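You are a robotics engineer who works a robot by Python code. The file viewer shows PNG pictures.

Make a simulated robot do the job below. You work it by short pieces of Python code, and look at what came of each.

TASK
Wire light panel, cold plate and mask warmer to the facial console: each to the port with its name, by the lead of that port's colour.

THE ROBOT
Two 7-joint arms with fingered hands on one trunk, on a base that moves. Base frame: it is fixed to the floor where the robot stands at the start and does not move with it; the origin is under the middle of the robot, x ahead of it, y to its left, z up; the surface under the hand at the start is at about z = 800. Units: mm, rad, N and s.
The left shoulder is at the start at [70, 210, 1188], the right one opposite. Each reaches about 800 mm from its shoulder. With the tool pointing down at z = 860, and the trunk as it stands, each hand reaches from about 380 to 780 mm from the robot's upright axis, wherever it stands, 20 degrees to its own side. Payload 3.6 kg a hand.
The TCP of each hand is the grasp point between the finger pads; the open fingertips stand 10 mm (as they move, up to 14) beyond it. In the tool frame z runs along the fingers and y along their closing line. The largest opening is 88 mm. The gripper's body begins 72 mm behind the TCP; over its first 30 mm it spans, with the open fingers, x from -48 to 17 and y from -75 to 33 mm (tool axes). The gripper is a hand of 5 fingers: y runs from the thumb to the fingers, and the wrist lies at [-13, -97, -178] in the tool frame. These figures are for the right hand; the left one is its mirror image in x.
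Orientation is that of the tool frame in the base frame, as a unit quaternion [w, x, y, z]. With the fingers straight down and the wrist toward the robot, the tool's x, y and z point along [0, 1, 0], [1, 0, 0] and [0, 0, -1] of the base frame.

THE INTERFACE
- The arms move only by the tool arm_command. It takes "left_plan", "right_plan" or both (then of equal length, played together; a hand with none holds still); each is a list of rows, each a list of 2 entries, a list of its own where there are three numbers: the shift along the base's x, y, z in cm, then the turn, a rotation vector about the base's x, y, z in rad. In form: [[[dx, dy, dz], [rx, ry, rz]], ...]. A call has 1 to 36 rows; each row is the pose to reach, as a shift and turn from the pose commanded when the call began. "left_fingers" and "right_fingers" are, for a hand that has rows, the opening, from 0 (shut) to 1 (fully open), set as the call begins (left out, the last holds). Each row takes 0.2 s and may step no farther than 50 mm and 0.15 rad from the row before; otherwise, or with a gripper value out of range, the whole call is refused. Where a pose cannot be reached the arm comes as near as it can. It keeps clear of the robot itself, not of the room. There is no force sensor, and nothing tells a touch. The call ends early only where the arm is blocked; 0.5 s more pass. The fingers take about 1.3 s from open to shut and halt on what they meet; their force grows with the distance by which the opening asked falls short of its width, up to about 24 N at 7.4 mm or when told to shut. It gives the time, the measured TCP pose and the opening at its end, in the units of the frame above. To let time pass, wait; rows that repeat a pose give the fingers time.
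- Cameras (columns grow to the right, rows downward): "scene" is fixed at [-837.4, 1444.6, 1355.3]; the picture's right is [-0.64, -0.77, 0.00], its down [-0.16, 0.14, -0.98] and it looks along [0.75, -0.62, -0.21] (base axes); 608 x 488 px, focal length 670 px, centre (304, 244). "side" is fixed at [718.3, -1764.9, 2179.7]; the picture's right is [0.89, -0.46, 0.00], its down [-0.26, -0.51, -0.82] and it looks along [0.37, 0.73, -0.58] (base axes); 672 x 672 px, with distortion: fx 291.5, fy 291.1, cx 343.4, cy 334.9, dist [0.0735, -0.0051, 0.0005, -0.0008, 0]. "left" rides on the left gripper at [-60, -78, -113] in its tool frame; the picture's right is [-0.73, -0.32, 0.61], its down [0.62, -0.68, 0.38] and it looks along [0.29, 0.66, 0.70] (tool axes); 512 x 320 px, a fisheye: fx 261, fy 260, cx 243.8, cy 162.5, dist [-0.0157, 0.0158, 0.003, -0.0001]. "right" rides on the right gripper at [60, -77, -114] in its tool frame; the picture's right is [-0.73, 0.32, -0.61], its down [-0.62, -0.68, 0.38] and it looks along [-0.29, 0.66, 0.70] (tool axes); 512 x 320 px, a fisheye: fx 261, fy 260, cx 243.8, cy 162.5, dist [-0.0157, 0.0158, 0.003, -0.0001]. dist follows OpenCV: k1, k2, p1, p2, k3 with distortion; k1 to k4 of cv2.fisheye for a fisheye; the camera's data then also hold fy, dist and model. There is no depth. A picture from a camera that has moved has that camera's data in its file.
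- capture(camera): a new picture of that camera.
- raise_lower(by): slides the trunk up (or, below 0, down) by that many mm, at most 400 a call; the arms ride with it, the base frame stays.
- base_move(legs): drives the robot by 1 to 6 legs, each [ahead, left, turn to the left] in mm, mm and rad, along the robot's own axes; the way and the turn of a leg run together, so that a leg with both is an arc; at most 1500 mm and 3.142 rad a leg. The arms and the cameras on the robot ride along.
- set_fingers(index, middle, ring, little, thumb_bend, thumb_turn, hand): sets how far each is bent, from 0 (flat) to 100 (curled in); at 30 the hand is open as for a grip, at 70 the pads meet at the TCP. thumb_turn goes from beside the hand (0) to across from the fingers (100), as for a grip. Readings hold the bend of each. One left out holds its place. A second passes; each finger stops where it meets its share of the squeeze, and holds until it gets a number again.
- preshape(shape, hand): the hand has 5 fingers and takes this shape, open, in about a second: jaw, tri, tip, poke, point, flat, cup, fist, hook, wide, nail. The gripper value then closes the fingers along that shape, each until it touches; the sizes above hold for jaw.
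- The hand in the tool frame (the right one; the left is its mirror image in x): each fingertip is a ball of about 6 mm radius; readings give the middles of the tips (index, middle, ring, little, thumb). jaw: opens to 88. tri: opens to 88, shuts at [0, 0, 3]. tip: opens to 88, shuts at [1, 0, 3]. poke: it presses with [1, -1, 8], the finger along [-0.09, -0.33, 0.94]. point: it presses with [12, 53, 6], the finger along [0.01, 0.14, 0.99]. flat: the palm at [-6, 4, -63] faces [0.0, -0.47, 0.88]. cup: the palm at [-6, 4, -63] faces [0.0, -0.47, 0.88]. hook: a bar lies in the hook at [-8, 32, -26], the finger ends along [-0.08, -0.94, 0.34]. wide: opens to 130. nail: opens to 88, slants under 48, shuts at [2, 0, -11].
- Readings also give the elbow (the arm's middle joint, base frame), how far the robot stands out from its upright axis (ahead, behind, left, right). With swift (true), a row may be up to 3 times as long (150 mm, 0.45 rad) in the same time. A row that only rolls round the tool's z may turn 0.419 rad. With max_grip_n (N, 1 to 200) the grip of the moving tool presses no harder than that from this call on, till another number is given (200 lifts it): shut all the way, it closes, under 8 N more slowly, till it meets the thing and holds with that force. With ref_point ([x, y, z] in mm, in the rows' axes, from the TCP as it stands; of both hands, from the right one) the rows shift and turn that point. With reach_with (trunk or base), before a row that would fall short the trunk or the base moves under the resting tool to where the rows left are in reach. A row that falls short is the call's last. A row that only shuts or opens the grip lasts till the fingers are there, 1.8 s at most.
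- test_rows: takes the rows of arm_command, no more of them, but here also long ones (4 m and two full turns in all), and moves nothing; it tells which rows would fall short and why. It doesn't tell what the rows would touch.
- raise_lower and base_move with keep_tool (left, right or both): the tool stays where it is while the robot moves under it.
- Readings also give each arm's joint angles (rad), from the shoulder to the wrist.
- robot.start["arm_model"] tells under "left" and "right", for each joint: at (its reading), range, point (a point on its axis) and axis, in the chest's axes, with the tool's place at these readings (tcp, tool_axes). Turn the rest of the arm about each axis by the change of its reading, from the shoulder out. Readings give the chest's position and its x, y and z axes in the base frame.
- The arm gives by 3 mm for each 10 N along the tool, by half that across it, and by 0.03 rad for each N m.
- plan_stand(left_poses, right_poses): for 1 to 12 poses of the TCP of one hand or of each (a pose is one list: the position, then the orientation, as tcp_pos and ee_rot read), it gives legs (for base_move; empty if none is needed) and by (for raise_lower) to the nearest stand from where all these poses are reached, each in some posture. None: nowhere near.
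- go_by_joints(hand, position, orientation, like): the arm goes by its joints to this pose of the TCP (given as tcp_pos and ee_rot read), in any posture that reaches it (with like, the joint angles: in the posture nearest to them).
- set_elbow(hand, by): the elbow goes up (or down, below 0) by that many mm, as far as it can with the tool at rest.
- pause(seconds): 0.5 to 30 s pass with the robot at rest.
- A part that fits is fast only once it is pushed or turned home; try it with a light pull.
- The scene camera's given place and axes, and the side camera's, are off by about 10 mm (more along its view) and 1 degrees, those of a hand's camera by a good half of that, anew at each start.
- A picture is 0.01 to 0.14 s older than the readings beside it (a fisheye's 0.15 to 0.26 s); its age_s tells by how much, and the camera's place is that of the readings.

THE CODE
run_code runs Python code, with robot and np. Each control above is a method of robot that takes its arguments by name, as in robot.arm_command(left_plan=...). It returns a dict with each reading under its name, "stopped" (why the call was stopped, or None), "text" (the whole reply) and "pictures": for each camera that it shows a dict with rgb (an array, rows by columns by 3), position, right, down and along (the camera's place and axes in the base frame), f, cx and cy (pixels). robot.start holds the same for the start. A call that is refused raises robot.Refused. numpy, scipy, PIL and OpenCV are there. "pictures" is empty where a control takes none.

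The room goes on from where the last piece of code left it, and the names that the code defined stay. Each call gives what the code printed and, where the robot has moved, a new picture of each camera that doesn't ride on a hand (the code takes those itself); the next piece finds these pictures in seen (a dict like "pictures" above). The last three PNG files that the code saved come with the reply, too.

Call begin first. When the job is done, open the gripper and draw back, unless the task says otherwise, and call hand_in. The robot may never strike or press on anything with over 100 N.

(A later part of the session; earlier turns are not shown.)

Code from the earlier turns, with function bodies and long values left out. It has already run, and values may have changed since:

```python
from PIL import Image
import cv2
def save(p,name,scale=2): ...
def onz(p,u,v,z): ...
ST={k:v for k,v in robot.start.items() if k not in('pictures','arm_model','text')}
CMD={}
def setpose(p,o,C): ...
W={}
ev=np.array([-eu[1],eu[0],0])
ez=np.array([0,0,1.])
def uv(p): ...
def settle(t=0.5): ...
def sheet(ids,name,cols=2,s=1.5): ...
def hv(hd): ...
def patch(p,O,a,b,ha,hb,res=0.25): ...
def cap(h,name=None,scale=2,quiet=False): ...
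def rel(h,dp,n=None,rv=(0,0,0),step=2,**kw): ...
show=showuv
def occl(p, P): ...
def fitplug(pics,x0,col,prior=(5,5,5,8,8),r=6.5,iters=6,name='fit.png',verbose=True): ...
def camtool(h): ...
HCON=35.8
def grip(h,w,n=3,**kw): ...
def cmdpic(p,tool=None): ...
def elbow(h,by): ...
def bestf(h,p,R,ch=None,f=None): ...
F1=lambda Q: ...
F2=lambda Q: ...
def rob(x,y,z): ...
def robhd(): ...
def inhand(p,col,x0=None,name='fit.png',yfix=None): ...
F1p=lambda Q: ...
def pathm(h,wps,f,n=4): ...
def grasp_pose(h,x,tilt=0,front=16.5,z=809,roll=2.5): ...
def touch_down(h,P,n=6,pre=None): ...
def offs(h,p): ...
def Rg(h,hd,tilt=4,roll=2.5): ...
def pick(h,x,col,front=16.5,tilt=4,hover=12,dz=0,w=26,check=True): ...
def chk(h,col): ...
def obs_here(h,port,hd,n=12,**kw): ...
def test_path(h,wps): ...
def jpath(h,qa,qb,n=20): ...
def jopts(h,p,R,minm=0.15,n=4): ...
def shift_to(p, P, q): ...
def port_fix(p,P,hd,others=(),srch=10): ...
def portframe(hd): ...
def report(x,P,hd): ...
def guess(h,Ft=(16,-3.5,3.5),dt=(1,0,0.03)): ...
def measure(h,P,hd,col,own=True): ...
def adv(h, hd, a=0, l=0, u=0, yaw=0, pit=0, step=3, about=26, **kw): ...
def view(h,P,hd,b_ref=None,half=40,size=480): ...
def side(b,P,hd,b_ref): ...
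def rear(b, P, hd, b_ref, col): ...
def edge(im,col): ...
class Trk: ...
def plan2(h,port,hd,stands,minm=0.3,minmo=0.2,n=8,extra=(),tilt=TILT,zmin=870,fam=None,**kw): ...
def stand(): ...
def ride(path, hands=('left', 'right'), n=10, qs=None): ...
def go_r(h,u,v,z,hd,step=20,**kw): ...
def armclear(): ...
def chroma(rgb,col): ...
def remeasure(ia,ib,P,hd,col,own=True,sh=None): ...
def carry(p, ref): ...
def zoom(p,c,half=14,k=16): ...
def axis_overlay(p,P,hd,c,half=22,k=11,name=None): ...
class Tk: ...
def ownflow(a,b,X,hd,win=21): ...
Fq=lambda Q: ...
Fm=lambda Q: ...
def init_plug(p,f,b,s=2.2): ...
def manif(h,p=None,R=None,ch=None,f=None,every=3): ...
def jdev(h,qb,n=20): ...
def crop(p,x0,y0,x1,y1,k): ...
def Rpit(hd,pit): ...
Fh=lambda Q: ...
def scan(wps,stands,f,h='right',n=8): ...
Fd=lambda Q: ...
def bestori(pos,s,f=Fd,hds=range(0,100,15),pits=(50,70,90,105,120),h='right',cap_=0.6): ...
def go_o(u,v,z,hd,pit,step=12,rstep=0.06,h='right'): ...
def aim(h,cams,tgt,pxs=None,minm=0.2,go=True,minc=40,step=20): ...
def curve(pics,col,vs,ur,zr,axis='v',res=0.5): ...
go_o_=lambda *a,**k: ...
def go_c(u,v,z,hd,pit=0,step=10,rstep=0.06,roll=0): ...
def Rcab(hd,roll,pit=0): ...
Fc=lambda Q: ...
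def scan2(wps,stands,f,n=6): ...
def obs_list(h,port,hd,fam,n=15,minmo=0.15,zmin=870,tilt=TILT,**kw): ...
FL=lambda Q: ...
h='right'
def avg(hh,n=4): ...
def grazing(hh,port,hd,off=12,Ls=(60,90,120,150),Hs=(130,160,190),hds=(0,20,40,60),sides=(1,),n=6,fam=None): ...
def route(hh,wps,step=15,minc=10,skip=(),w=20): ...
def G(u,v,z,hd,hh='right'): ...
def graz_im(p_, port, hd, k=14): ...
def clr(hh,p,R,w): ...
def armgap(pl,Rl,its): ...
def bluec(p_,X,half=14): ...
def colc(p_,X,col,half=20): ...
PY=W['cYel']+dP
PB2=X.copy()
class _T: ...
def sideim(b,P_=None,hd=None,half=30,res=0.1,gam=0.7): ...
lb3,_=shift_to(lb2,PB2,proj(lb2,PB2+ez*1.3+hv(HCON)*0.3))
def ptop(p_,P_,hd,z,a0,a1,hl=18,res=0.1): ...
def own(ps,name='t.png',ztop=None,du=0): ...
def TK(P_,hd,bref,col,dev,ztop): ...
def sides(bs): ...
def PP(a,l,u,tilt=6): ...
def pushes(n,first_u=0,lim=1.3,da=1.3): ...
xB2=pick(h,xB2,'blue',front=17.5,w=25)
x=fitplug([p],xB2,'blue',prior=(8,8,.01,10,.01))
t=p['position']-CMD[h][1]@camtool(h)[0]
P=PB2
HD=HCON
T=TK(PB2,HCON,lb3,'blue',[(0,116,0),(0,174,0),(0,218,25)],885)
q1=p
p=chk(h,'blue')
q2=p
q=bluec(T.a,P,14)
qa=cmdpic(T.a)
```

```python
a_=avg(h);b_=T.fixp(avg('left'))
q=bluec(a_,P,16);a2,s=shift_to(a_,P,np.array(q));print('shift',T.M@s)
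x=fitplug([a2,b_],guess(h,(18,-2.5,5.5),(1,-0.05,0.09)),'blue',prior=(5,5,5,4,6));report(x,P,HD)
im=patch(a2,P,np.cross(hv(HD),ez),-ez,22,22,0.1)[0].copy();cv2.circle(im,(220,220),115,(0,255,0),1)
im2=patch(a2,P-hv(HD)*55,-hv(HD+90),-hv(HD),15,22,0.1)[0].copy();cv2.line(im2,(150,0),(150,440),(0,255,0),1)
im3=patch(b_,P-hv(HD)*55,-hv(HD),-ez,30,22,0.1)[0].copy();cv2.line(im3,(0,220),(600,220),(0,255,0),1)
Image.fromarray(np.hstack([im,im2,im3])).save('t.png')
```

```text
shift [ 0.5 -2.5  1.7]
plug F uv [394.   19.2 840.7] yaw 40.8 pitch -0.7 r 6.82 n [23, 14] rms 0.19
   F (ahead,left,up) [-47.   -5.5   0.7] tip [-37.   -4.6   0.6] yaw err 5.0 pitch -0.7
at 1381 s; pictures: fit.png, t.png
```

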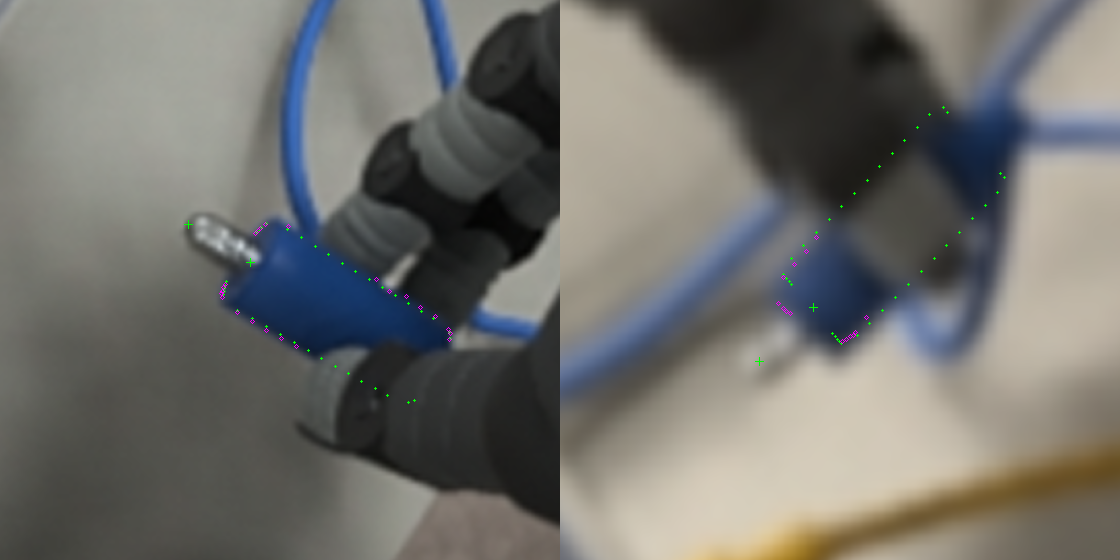

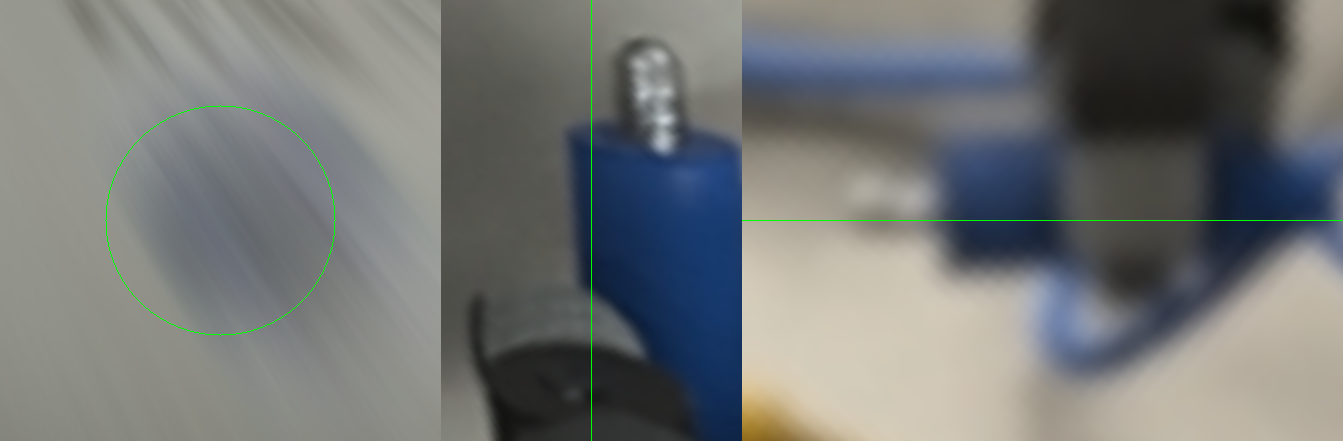

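```python
print('spacing',T.M@(W['cYel']-W['cBlue']),T.M@(W['cGrey']-W['cYel']),T.M@(W['cRed']-W['cGrey']))
def yref(a_):
    xy_=fitplug([a_],np.array(list(PY)+[HCON,0.]),'yellow',prior=(8,8,.01,10,.01),name=None,verbose=False)
    d=xy_[:3]-hv(xy_[3])*12-(PY-hv(HCON)*12);d[2]=0
    q=dict(a_);setpose(q,a_['position']-d,np.stack([a_['right'],a_['down'],a_['along']],1));print(' yellow off',T.M@d,'yaw',xy_[3]-HCON);return q
a3=yref(a_)
x=fitplug([a3,b_],guess(h,(18,-2.5,5.5),(1,-0.05,0.09)),'blue',prior=(5,5,5,4,6));report(x,P,HD)
t,R=a_['tool'];t=t+(a3['position']-a_['position']);print('TCP',T.M@(t-P),'F by hand geometry',T.M@(t+R@np.array([17.5,-1.2,7.4])-P),T.M@(t+R@np.array([18.6,-3.2,4.6])-P))
im=patch(a3,P,np.cross(hv(HD),ez),-ez,22,22,0.1)[0].copy();cv2.circle(im,(220,220),115,(0,255,0),1)
im2=patch(a3,P-hv(HD)*55,-hv(HD+90),-hv(HD),15,22,0.1)[0].copy();cv2.line(im2,(150,0),(150,440),(0,255,0),1)
Image.fromarray(np.hstack([im,im2])).save('t.png')
```

```text
spacing [ 0.2 58.2  0. ] [ 0.  58.   0.8] [-0.1 58.1  0.3]
 yellow off [ 0.7 -1.   0. ] yaw -0.675285770358137
plug F uv [393.2  25.1 842.8] yaw 34.5 pitch -8.4 r 6.68 n [24, 16] rms 0.27
   F (ahead,left,up) [-46.3   0.5   2.8] tip [-36.4   0.2   1.3] yaw err -1.3 pitch -8.4
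TCP [-64.8  -1.3   5.7] F by hand geometry [-46.9  -0.4  -0.5] [-46.    1.8   2.3]
at 1381 s; pictures: fit.png, t.png
```

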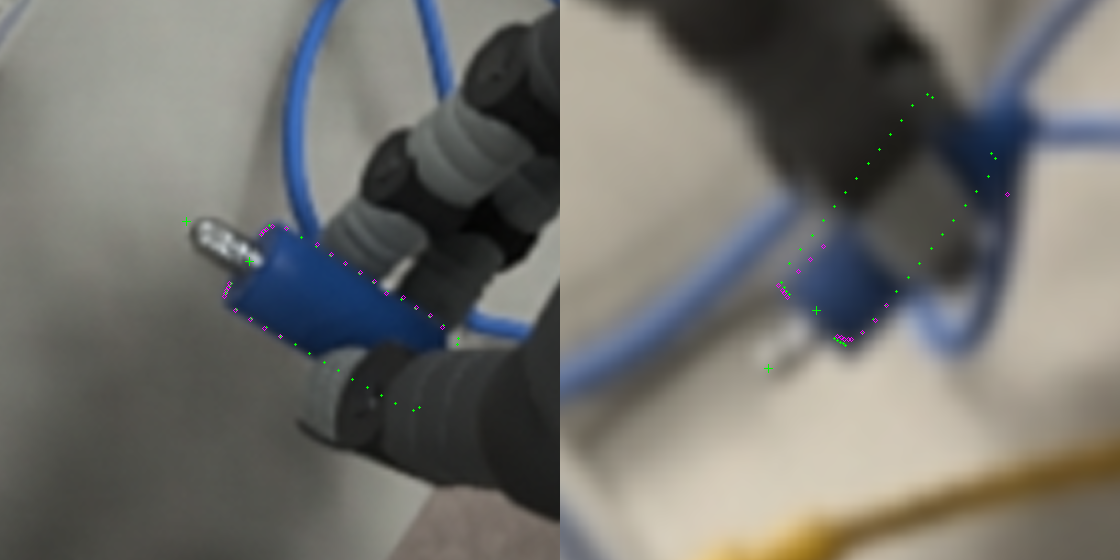

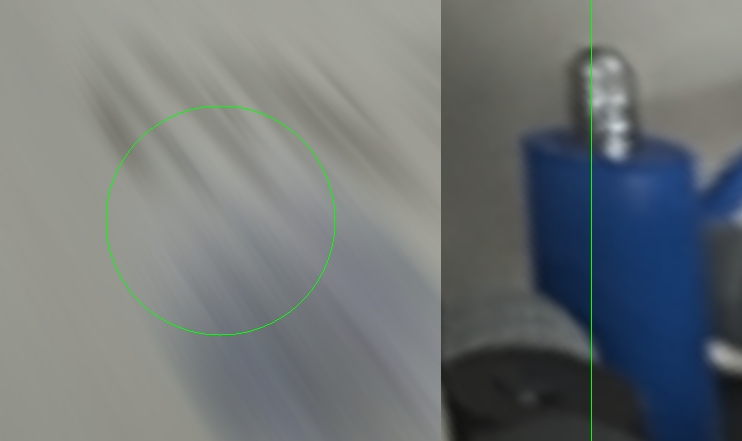

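```python
adv(h,HD,a=27,u=-1.6,yaw=-3.5,pit=1.0,about=28,step=4);T.look();sides([T.bb])
def ownp(a_,a0=-46,a1=-4,hl=18):
    a3=yref(a_);return np.vstack([ptop(a3,T.P,T.hd,885,-6,14),ptop(a3,T.P,T.hd,840,a0,a1)])
try:
    Image.fromarray(np.hstack([ownp(T.a),np.vstack([ptop(cmdpic(T.a),P,HD,885,-6,14),ptop(cmdpic(T.a),P,HD,840,-46,-4)])])).save('t.png')
except Exception as e:print(e)
save(T.a,'r.png',2)
```

```text
cmd [-36.9  -0.8   4.4] read [-36.2  -1.    6.3] hand nan rear 27.9 z 2.8 dev [-0.1, -0.2, 1.0] w 7.4
 yellow off [0.9 0.6 0. ] yaw -2.221356023290099
at 1384 s; pictures: scene, side, v.png, t.png, r.png
```

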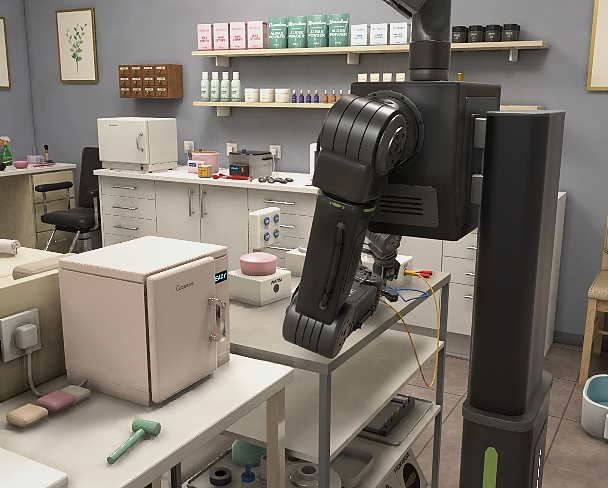

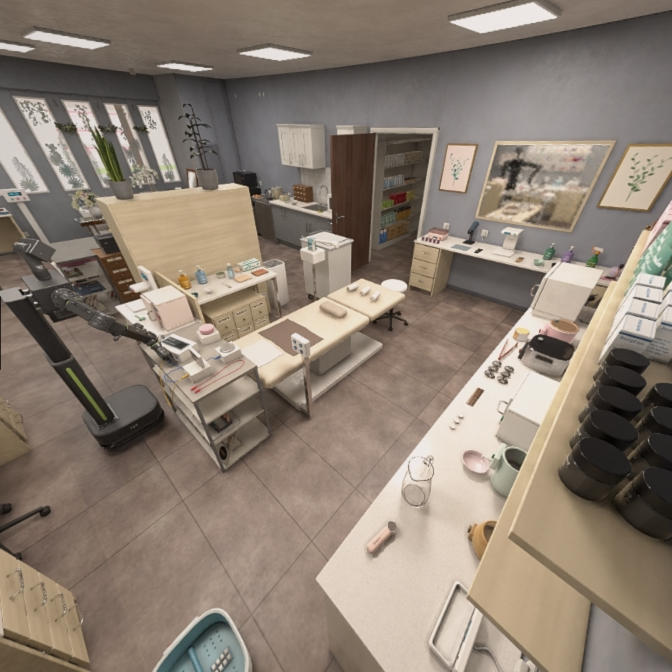

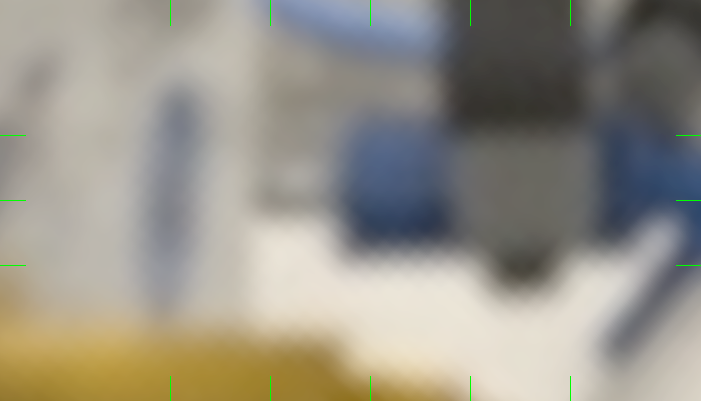

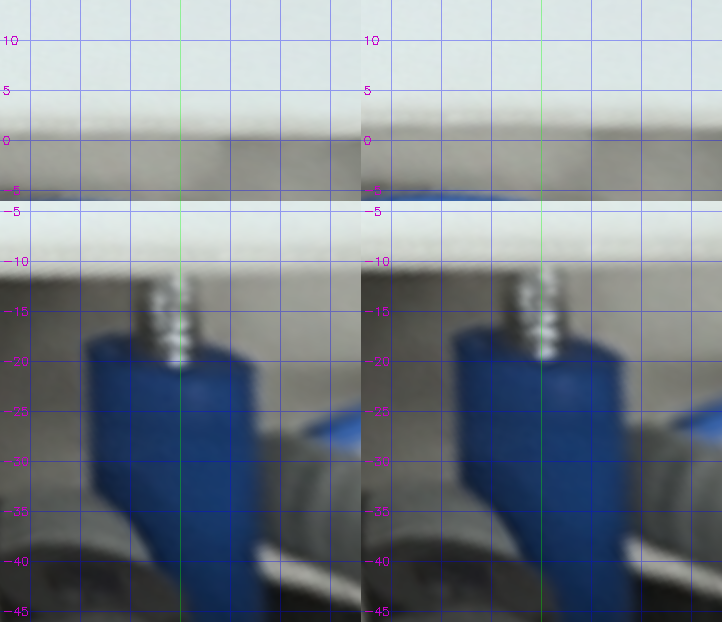

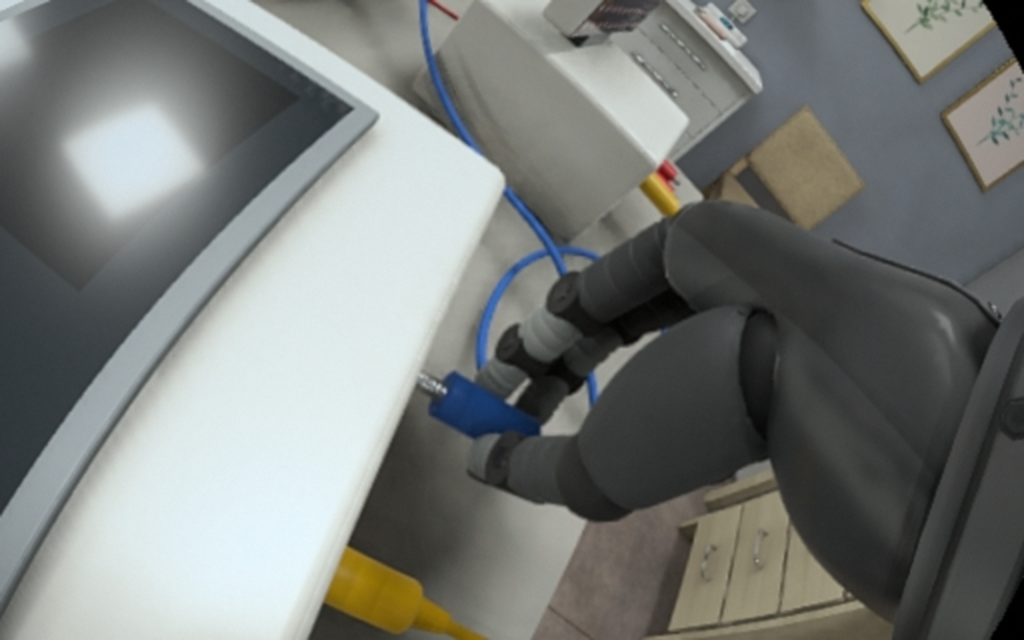

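```python
adv(h,HD,a=4,l=-2.1,u=-2.2,step=2);T.look();sides([T.bb])
Image.fromarray(np.hstack([ownp(T.a),np.vstack([ptop(cmdpic(T.a),P,HD,885,-6,14),ptop(cmdpic(T.a),P,HD,840,-46,-4)])])).save('t.png')
```

```text
cmd [-32.9  -2.9   2.2] read [-32.5  -2.5   1.8] hand nan rear 27.0 z -0.5 dev [0.0, -0.2, 0.2] w 7.4
 yellow off [0.2 0.9 0. ] yaw -1.8501478592593301
at 1385 s; pictures: scene, side, v.png, t.png
```

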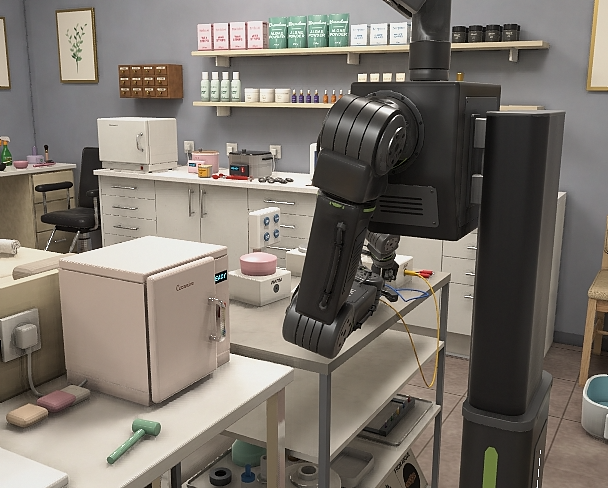

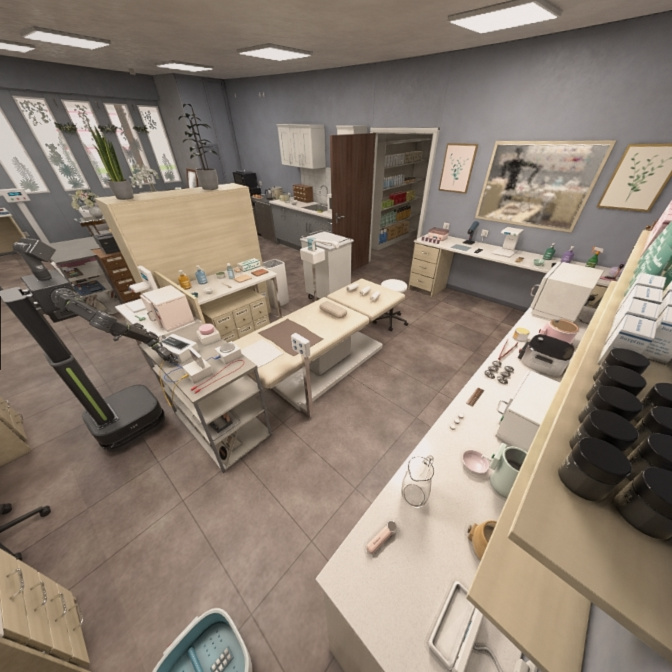

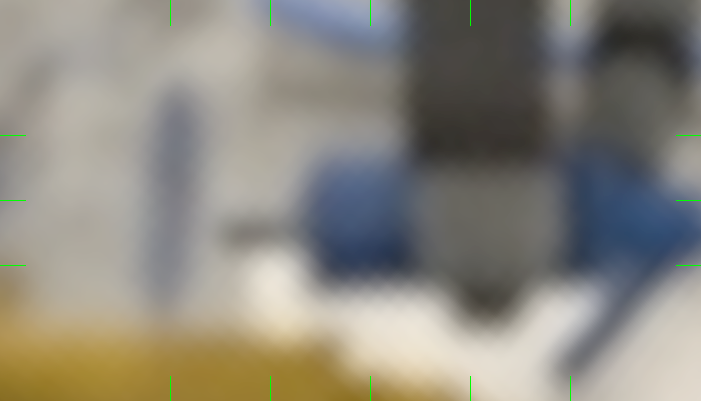

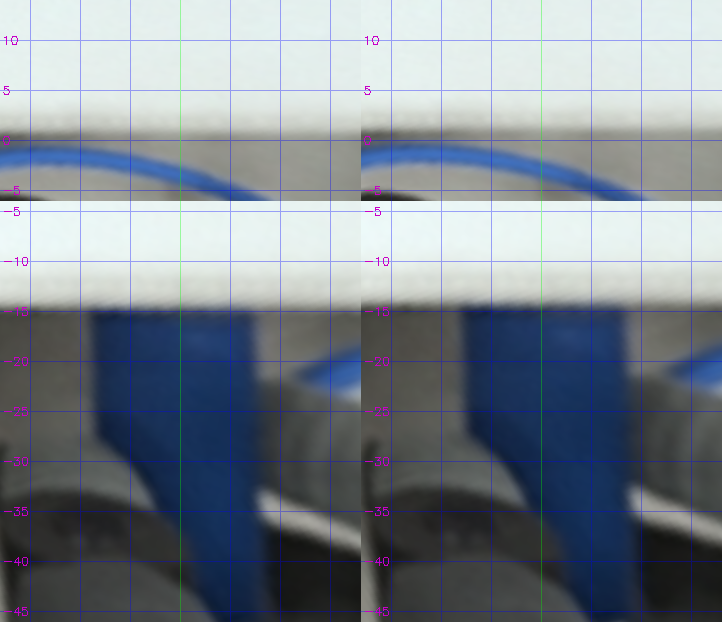

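```python
A=[];B=[]
T.step(a=3,u=1.1);A.append(T.a);B.append(T.bb)
sides([T.bb]);Image.fromarray(np.hstack([np.vstack([ptop(cmdpic(T.a),P,HD,885,-6,14),ptop(cmdpic(T.a),P,HD,840,-46,-4)]),ownp(T.a)])).save('t.png')
```

```text
cmd [-29.9  -2.9   3.3] read [-28.9  -3.    3.7] hand nan rear 38.9 z 0.6 dev [0.0, -0.1, 0.2] w 7.3
 yellow off [ 0.1 -0.1  0. ] yaw -0.7442958812600935
at 1387 s; pictures: scene, side, v.png, t.png
```

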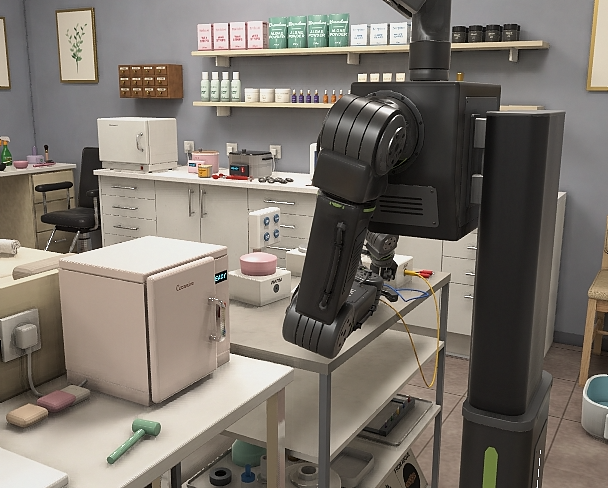

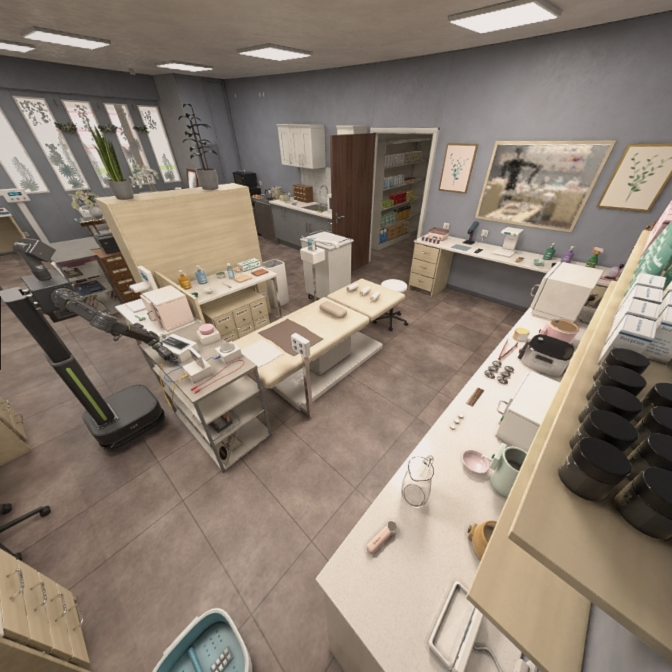

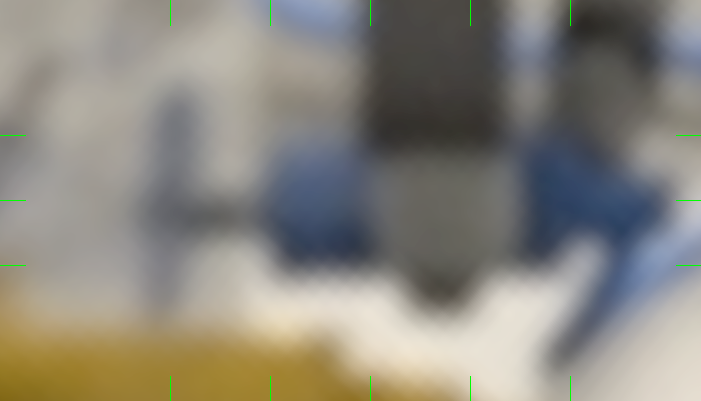

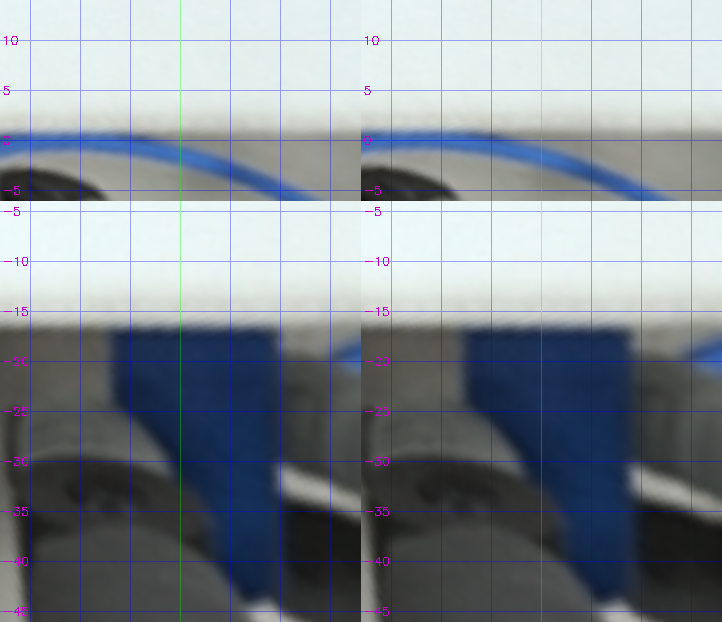

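```python
for i in range(4):
    T.step(a=1.7,l=0.3 if i==0 else 0);A.append(T.a);B.append(T.bb)
    if ST['right_width']<5.5:break
own(A[-4:]);sides(B[-3:])
```

```text
cmd [-28.2  -2.6   3.3] read [-28.4  -1.5   2.7] hand nan rear 46.8 z 3.1 dev [0.0, -0.2, 0.2] w 7.3
cmd [-26.5  -2.6   3.3] read [-27.2  -2.4   3.8] hand nan rear 45.2 z 1.1 dev [0.2, 0.0, 0.6] w 7.1
cmd [-24.8  -2.6   3.3] read [-26.7  -2.8   4.3] hand nan rear 45.6 z 4.4 dev [0.3, 0.1, 0.5] w 7.0
cmd [-23.1  -2.6   3.3] read [-24.6  -1.8   4.5] hand nan rear 44.9 z 3.6 dev [0.4, 0.2, 1.0] w 7.0
at 1392 s; pictures: scene, side, t.png, v.png
```

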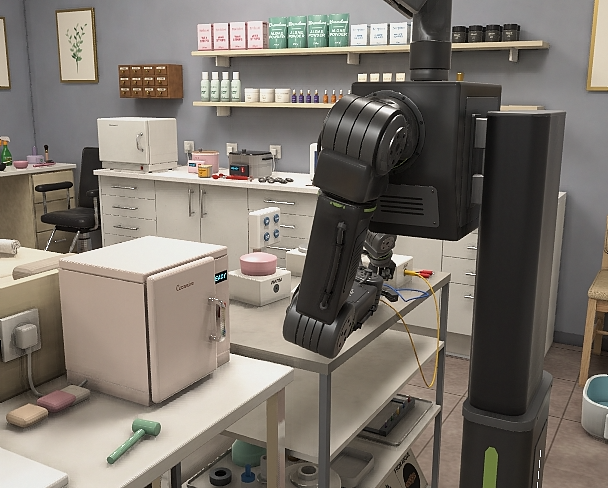

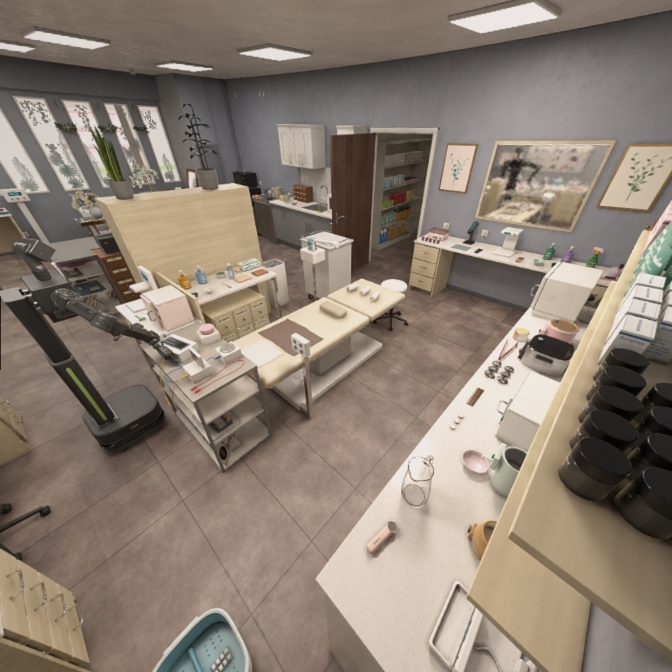

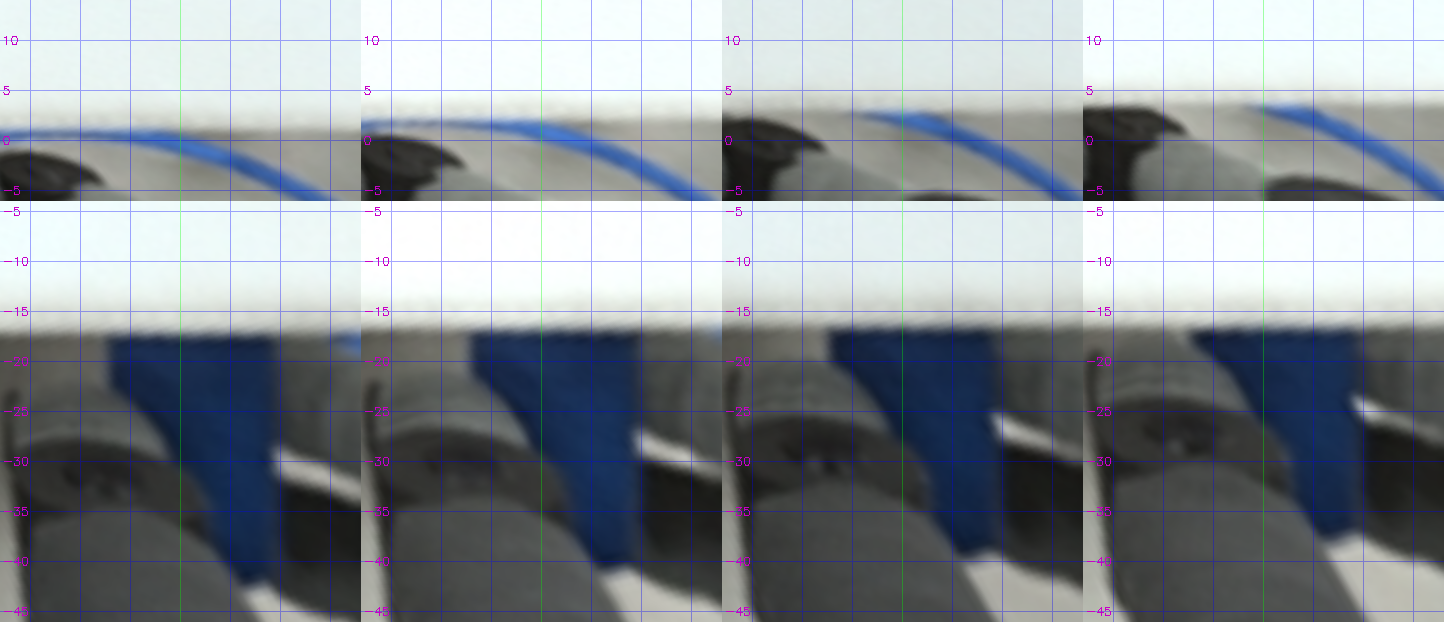

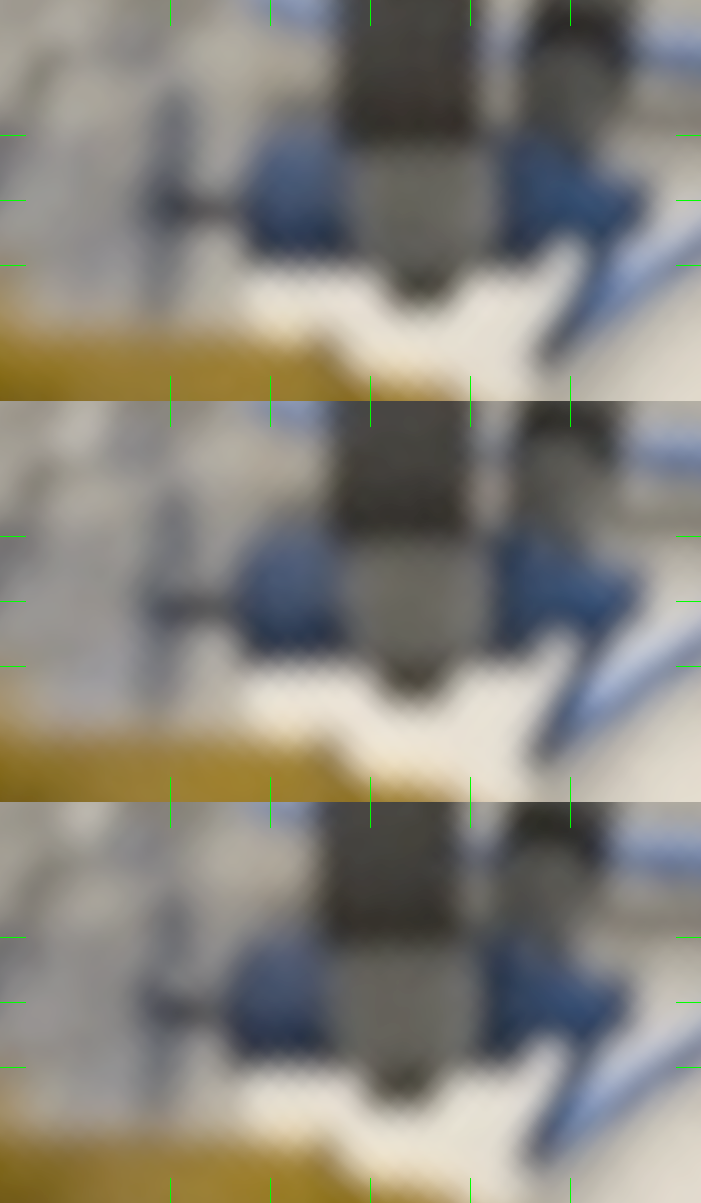

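```python
for i in range(2):
    T.step(a=1.4,u=-1.0 if i==0 else 0);A.append(T.a);B.append(T.bb)
    if ST['right_width']<5.5:break
own(A[-3:]);sides(B[-3:])
```

```text
cmd [-21.7  -2.6   2.3] read [-24.3  -3.2   3.2] hand nan rear 42.5 z -6.4 dev [0.5, 0.4, 1.0] w 7.0
cmd [-20.3  -2.6   2.3] read [-23.8  -2.3   3.2] hand nan rear 42.5 z -6.4 dev [0.7, 0.5, 1.3] w 7.0
at 1394 s; pictures: scene, side, t.png, v.png
```

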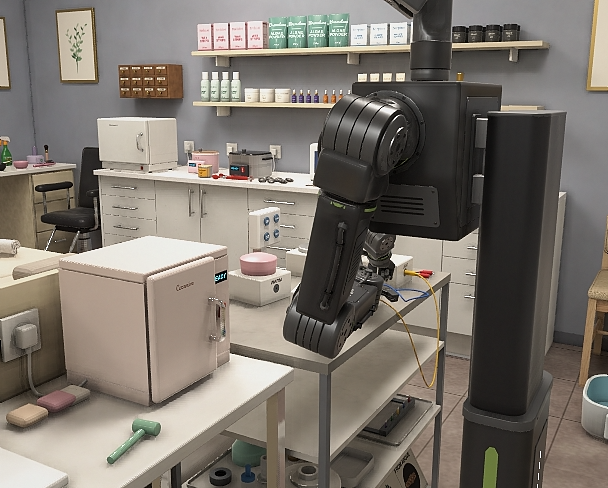

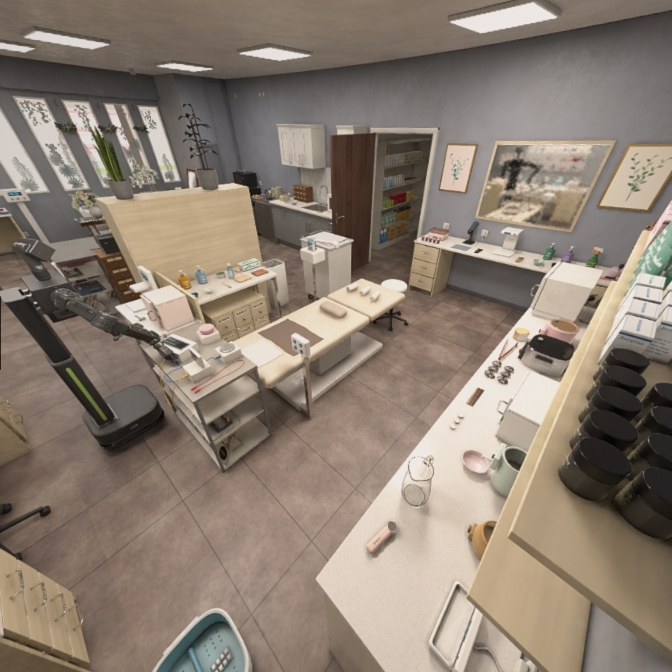

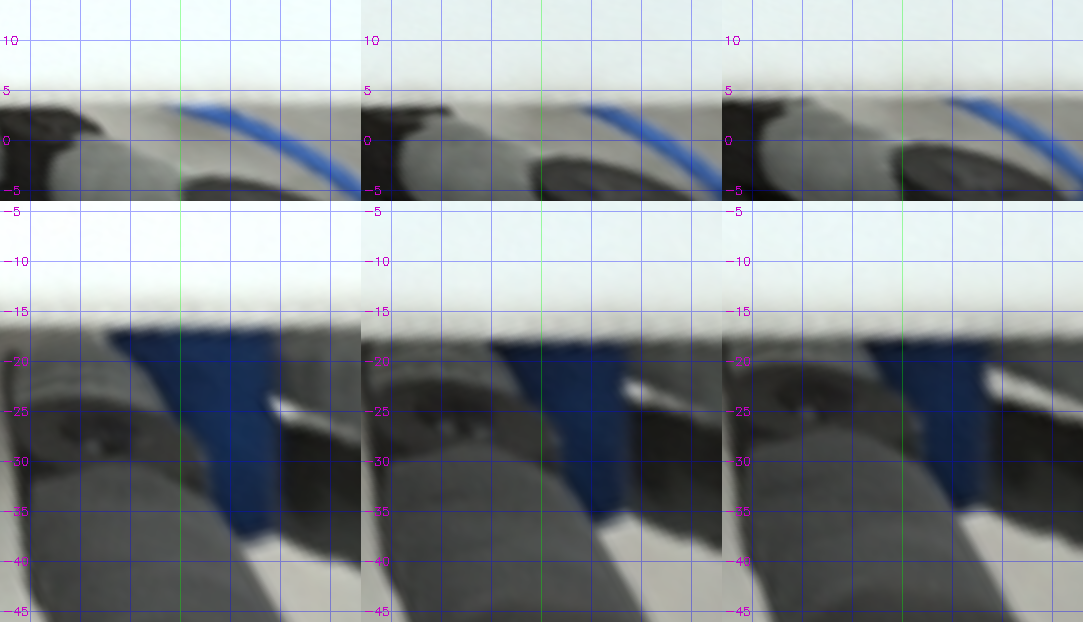

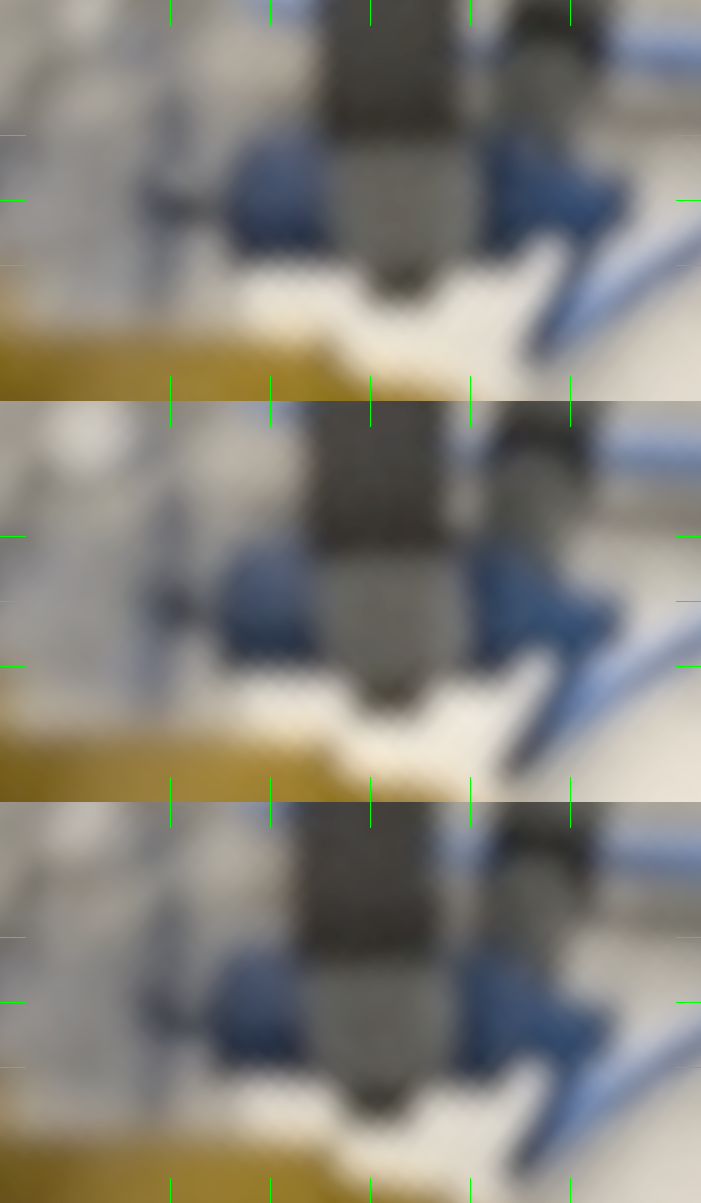

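```python
for i in range(2):
    T.step(a=1.4,u=0.8 if i==0 else 0);A.append(T.a);B.append(T.bb)
    if ST['right_width']<5.5:break
own(A[-3:]);sides(B[-3:])
```

```text
cmd [-18.9  -2.6   3.1] read [-22.7  -0.7   5. ] hand nan rear 41.3 z 1.4 dev [0.7, 0.5, 1.0] w 7.2
cmd [-17.5  -2.6   3.1] read [-22.6  -2.    5.6] hand nan rear 41.8 z 4.4 dev [1.0, 0.8, 1.9] w 7.5
at 1397 s; pictures: scene, side, t.png, v.png
```

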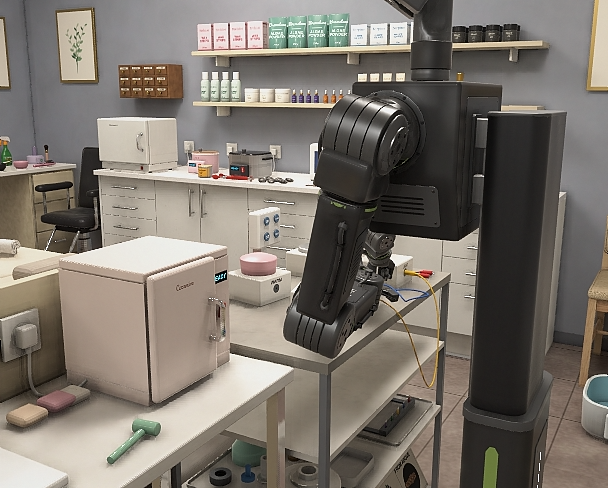

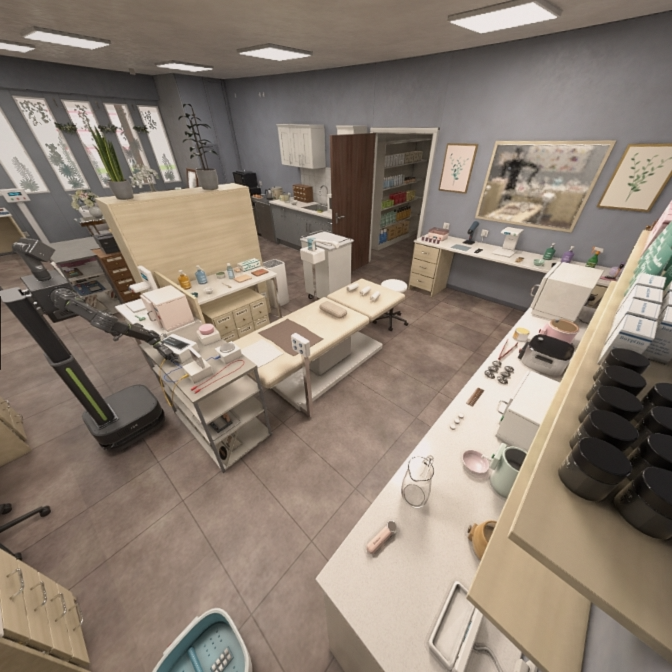

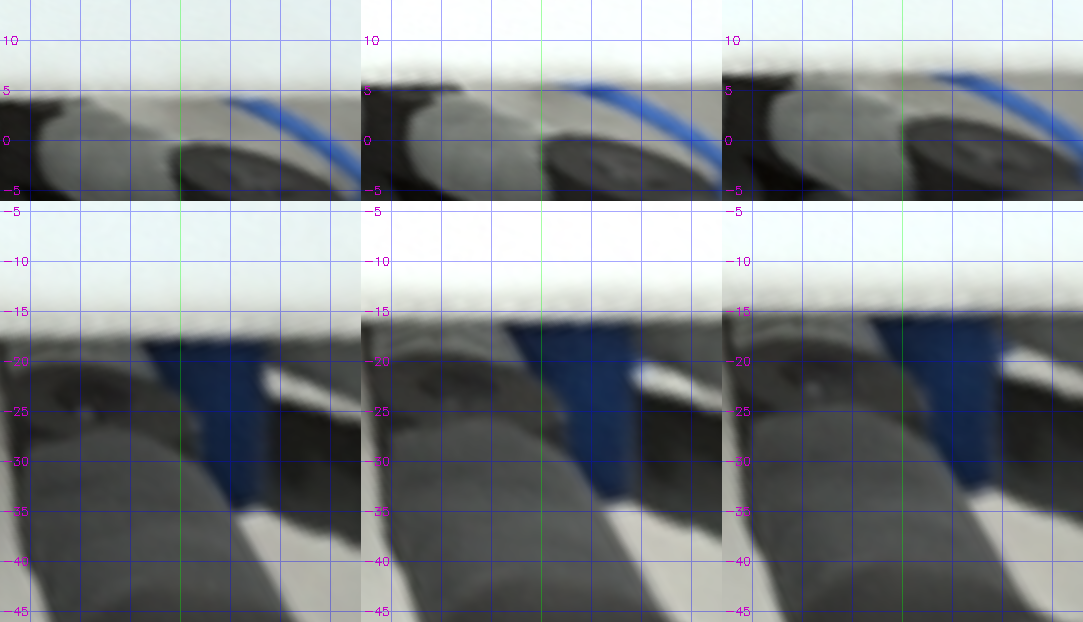

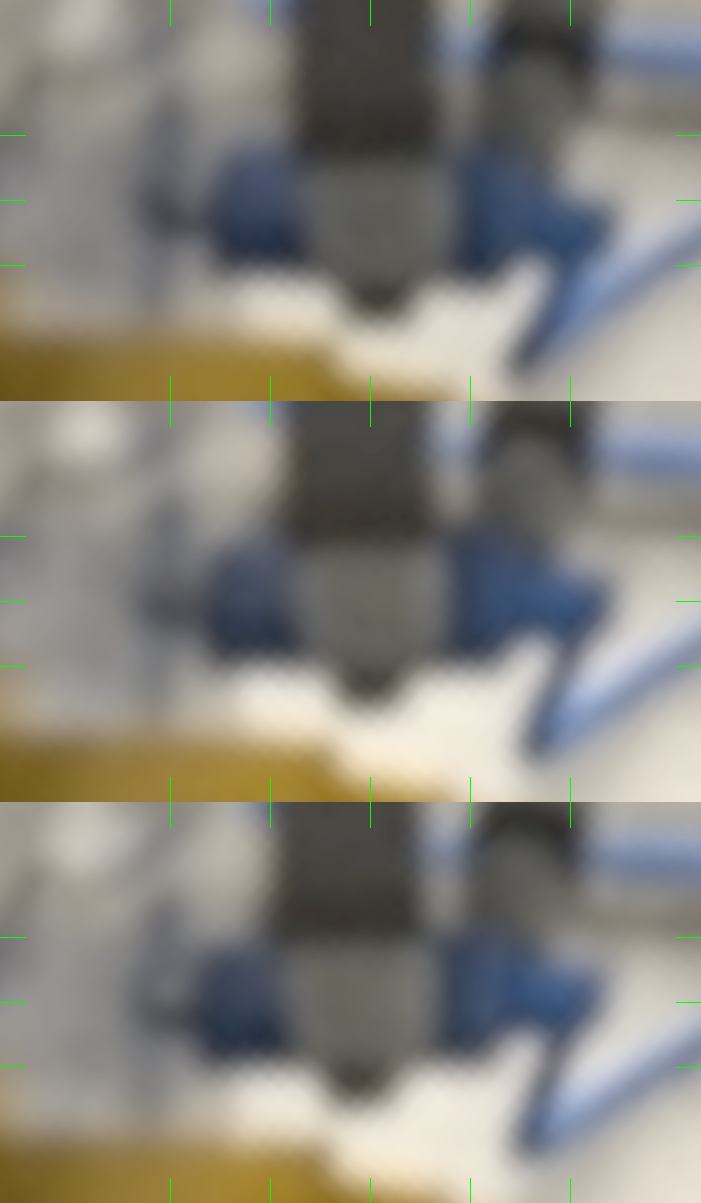

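```python
adv(h,HD,a=-4.5,u=-0.5,step=1.5)
grip(h,18,n=3);T.look();b1=T.bb;a1=T.a
adv(h,HD,a=-1.5,u=-2.2,step=1.5);T.look();own([a1,T.a]);sides([b1,T.bb])
```

```text
grip 18.6 [62.0, 62.0, 95.0, 97.0, 62.0, 100.0] [6.7, 14.6, 2.5] [-6.2, 15.6, 3.0] [-0.3, -16.3, 3.0]
cmd [-22.   -2.6   2.6] read [-22.1  -2.8   3.5] hand nan rear 42.2 z 2.5 dev [-0.0, -0.2, 0.2] w 18.6
cmd [-23.5  -2.6   0.4] read [-23.8  -2.6   1.4] hand nan rear 42.3 z 2.6 dev [-0.1, -0.2, -0.1] w 18.6
at 1401 s; pictures: scene, side, t.png, v.png
```

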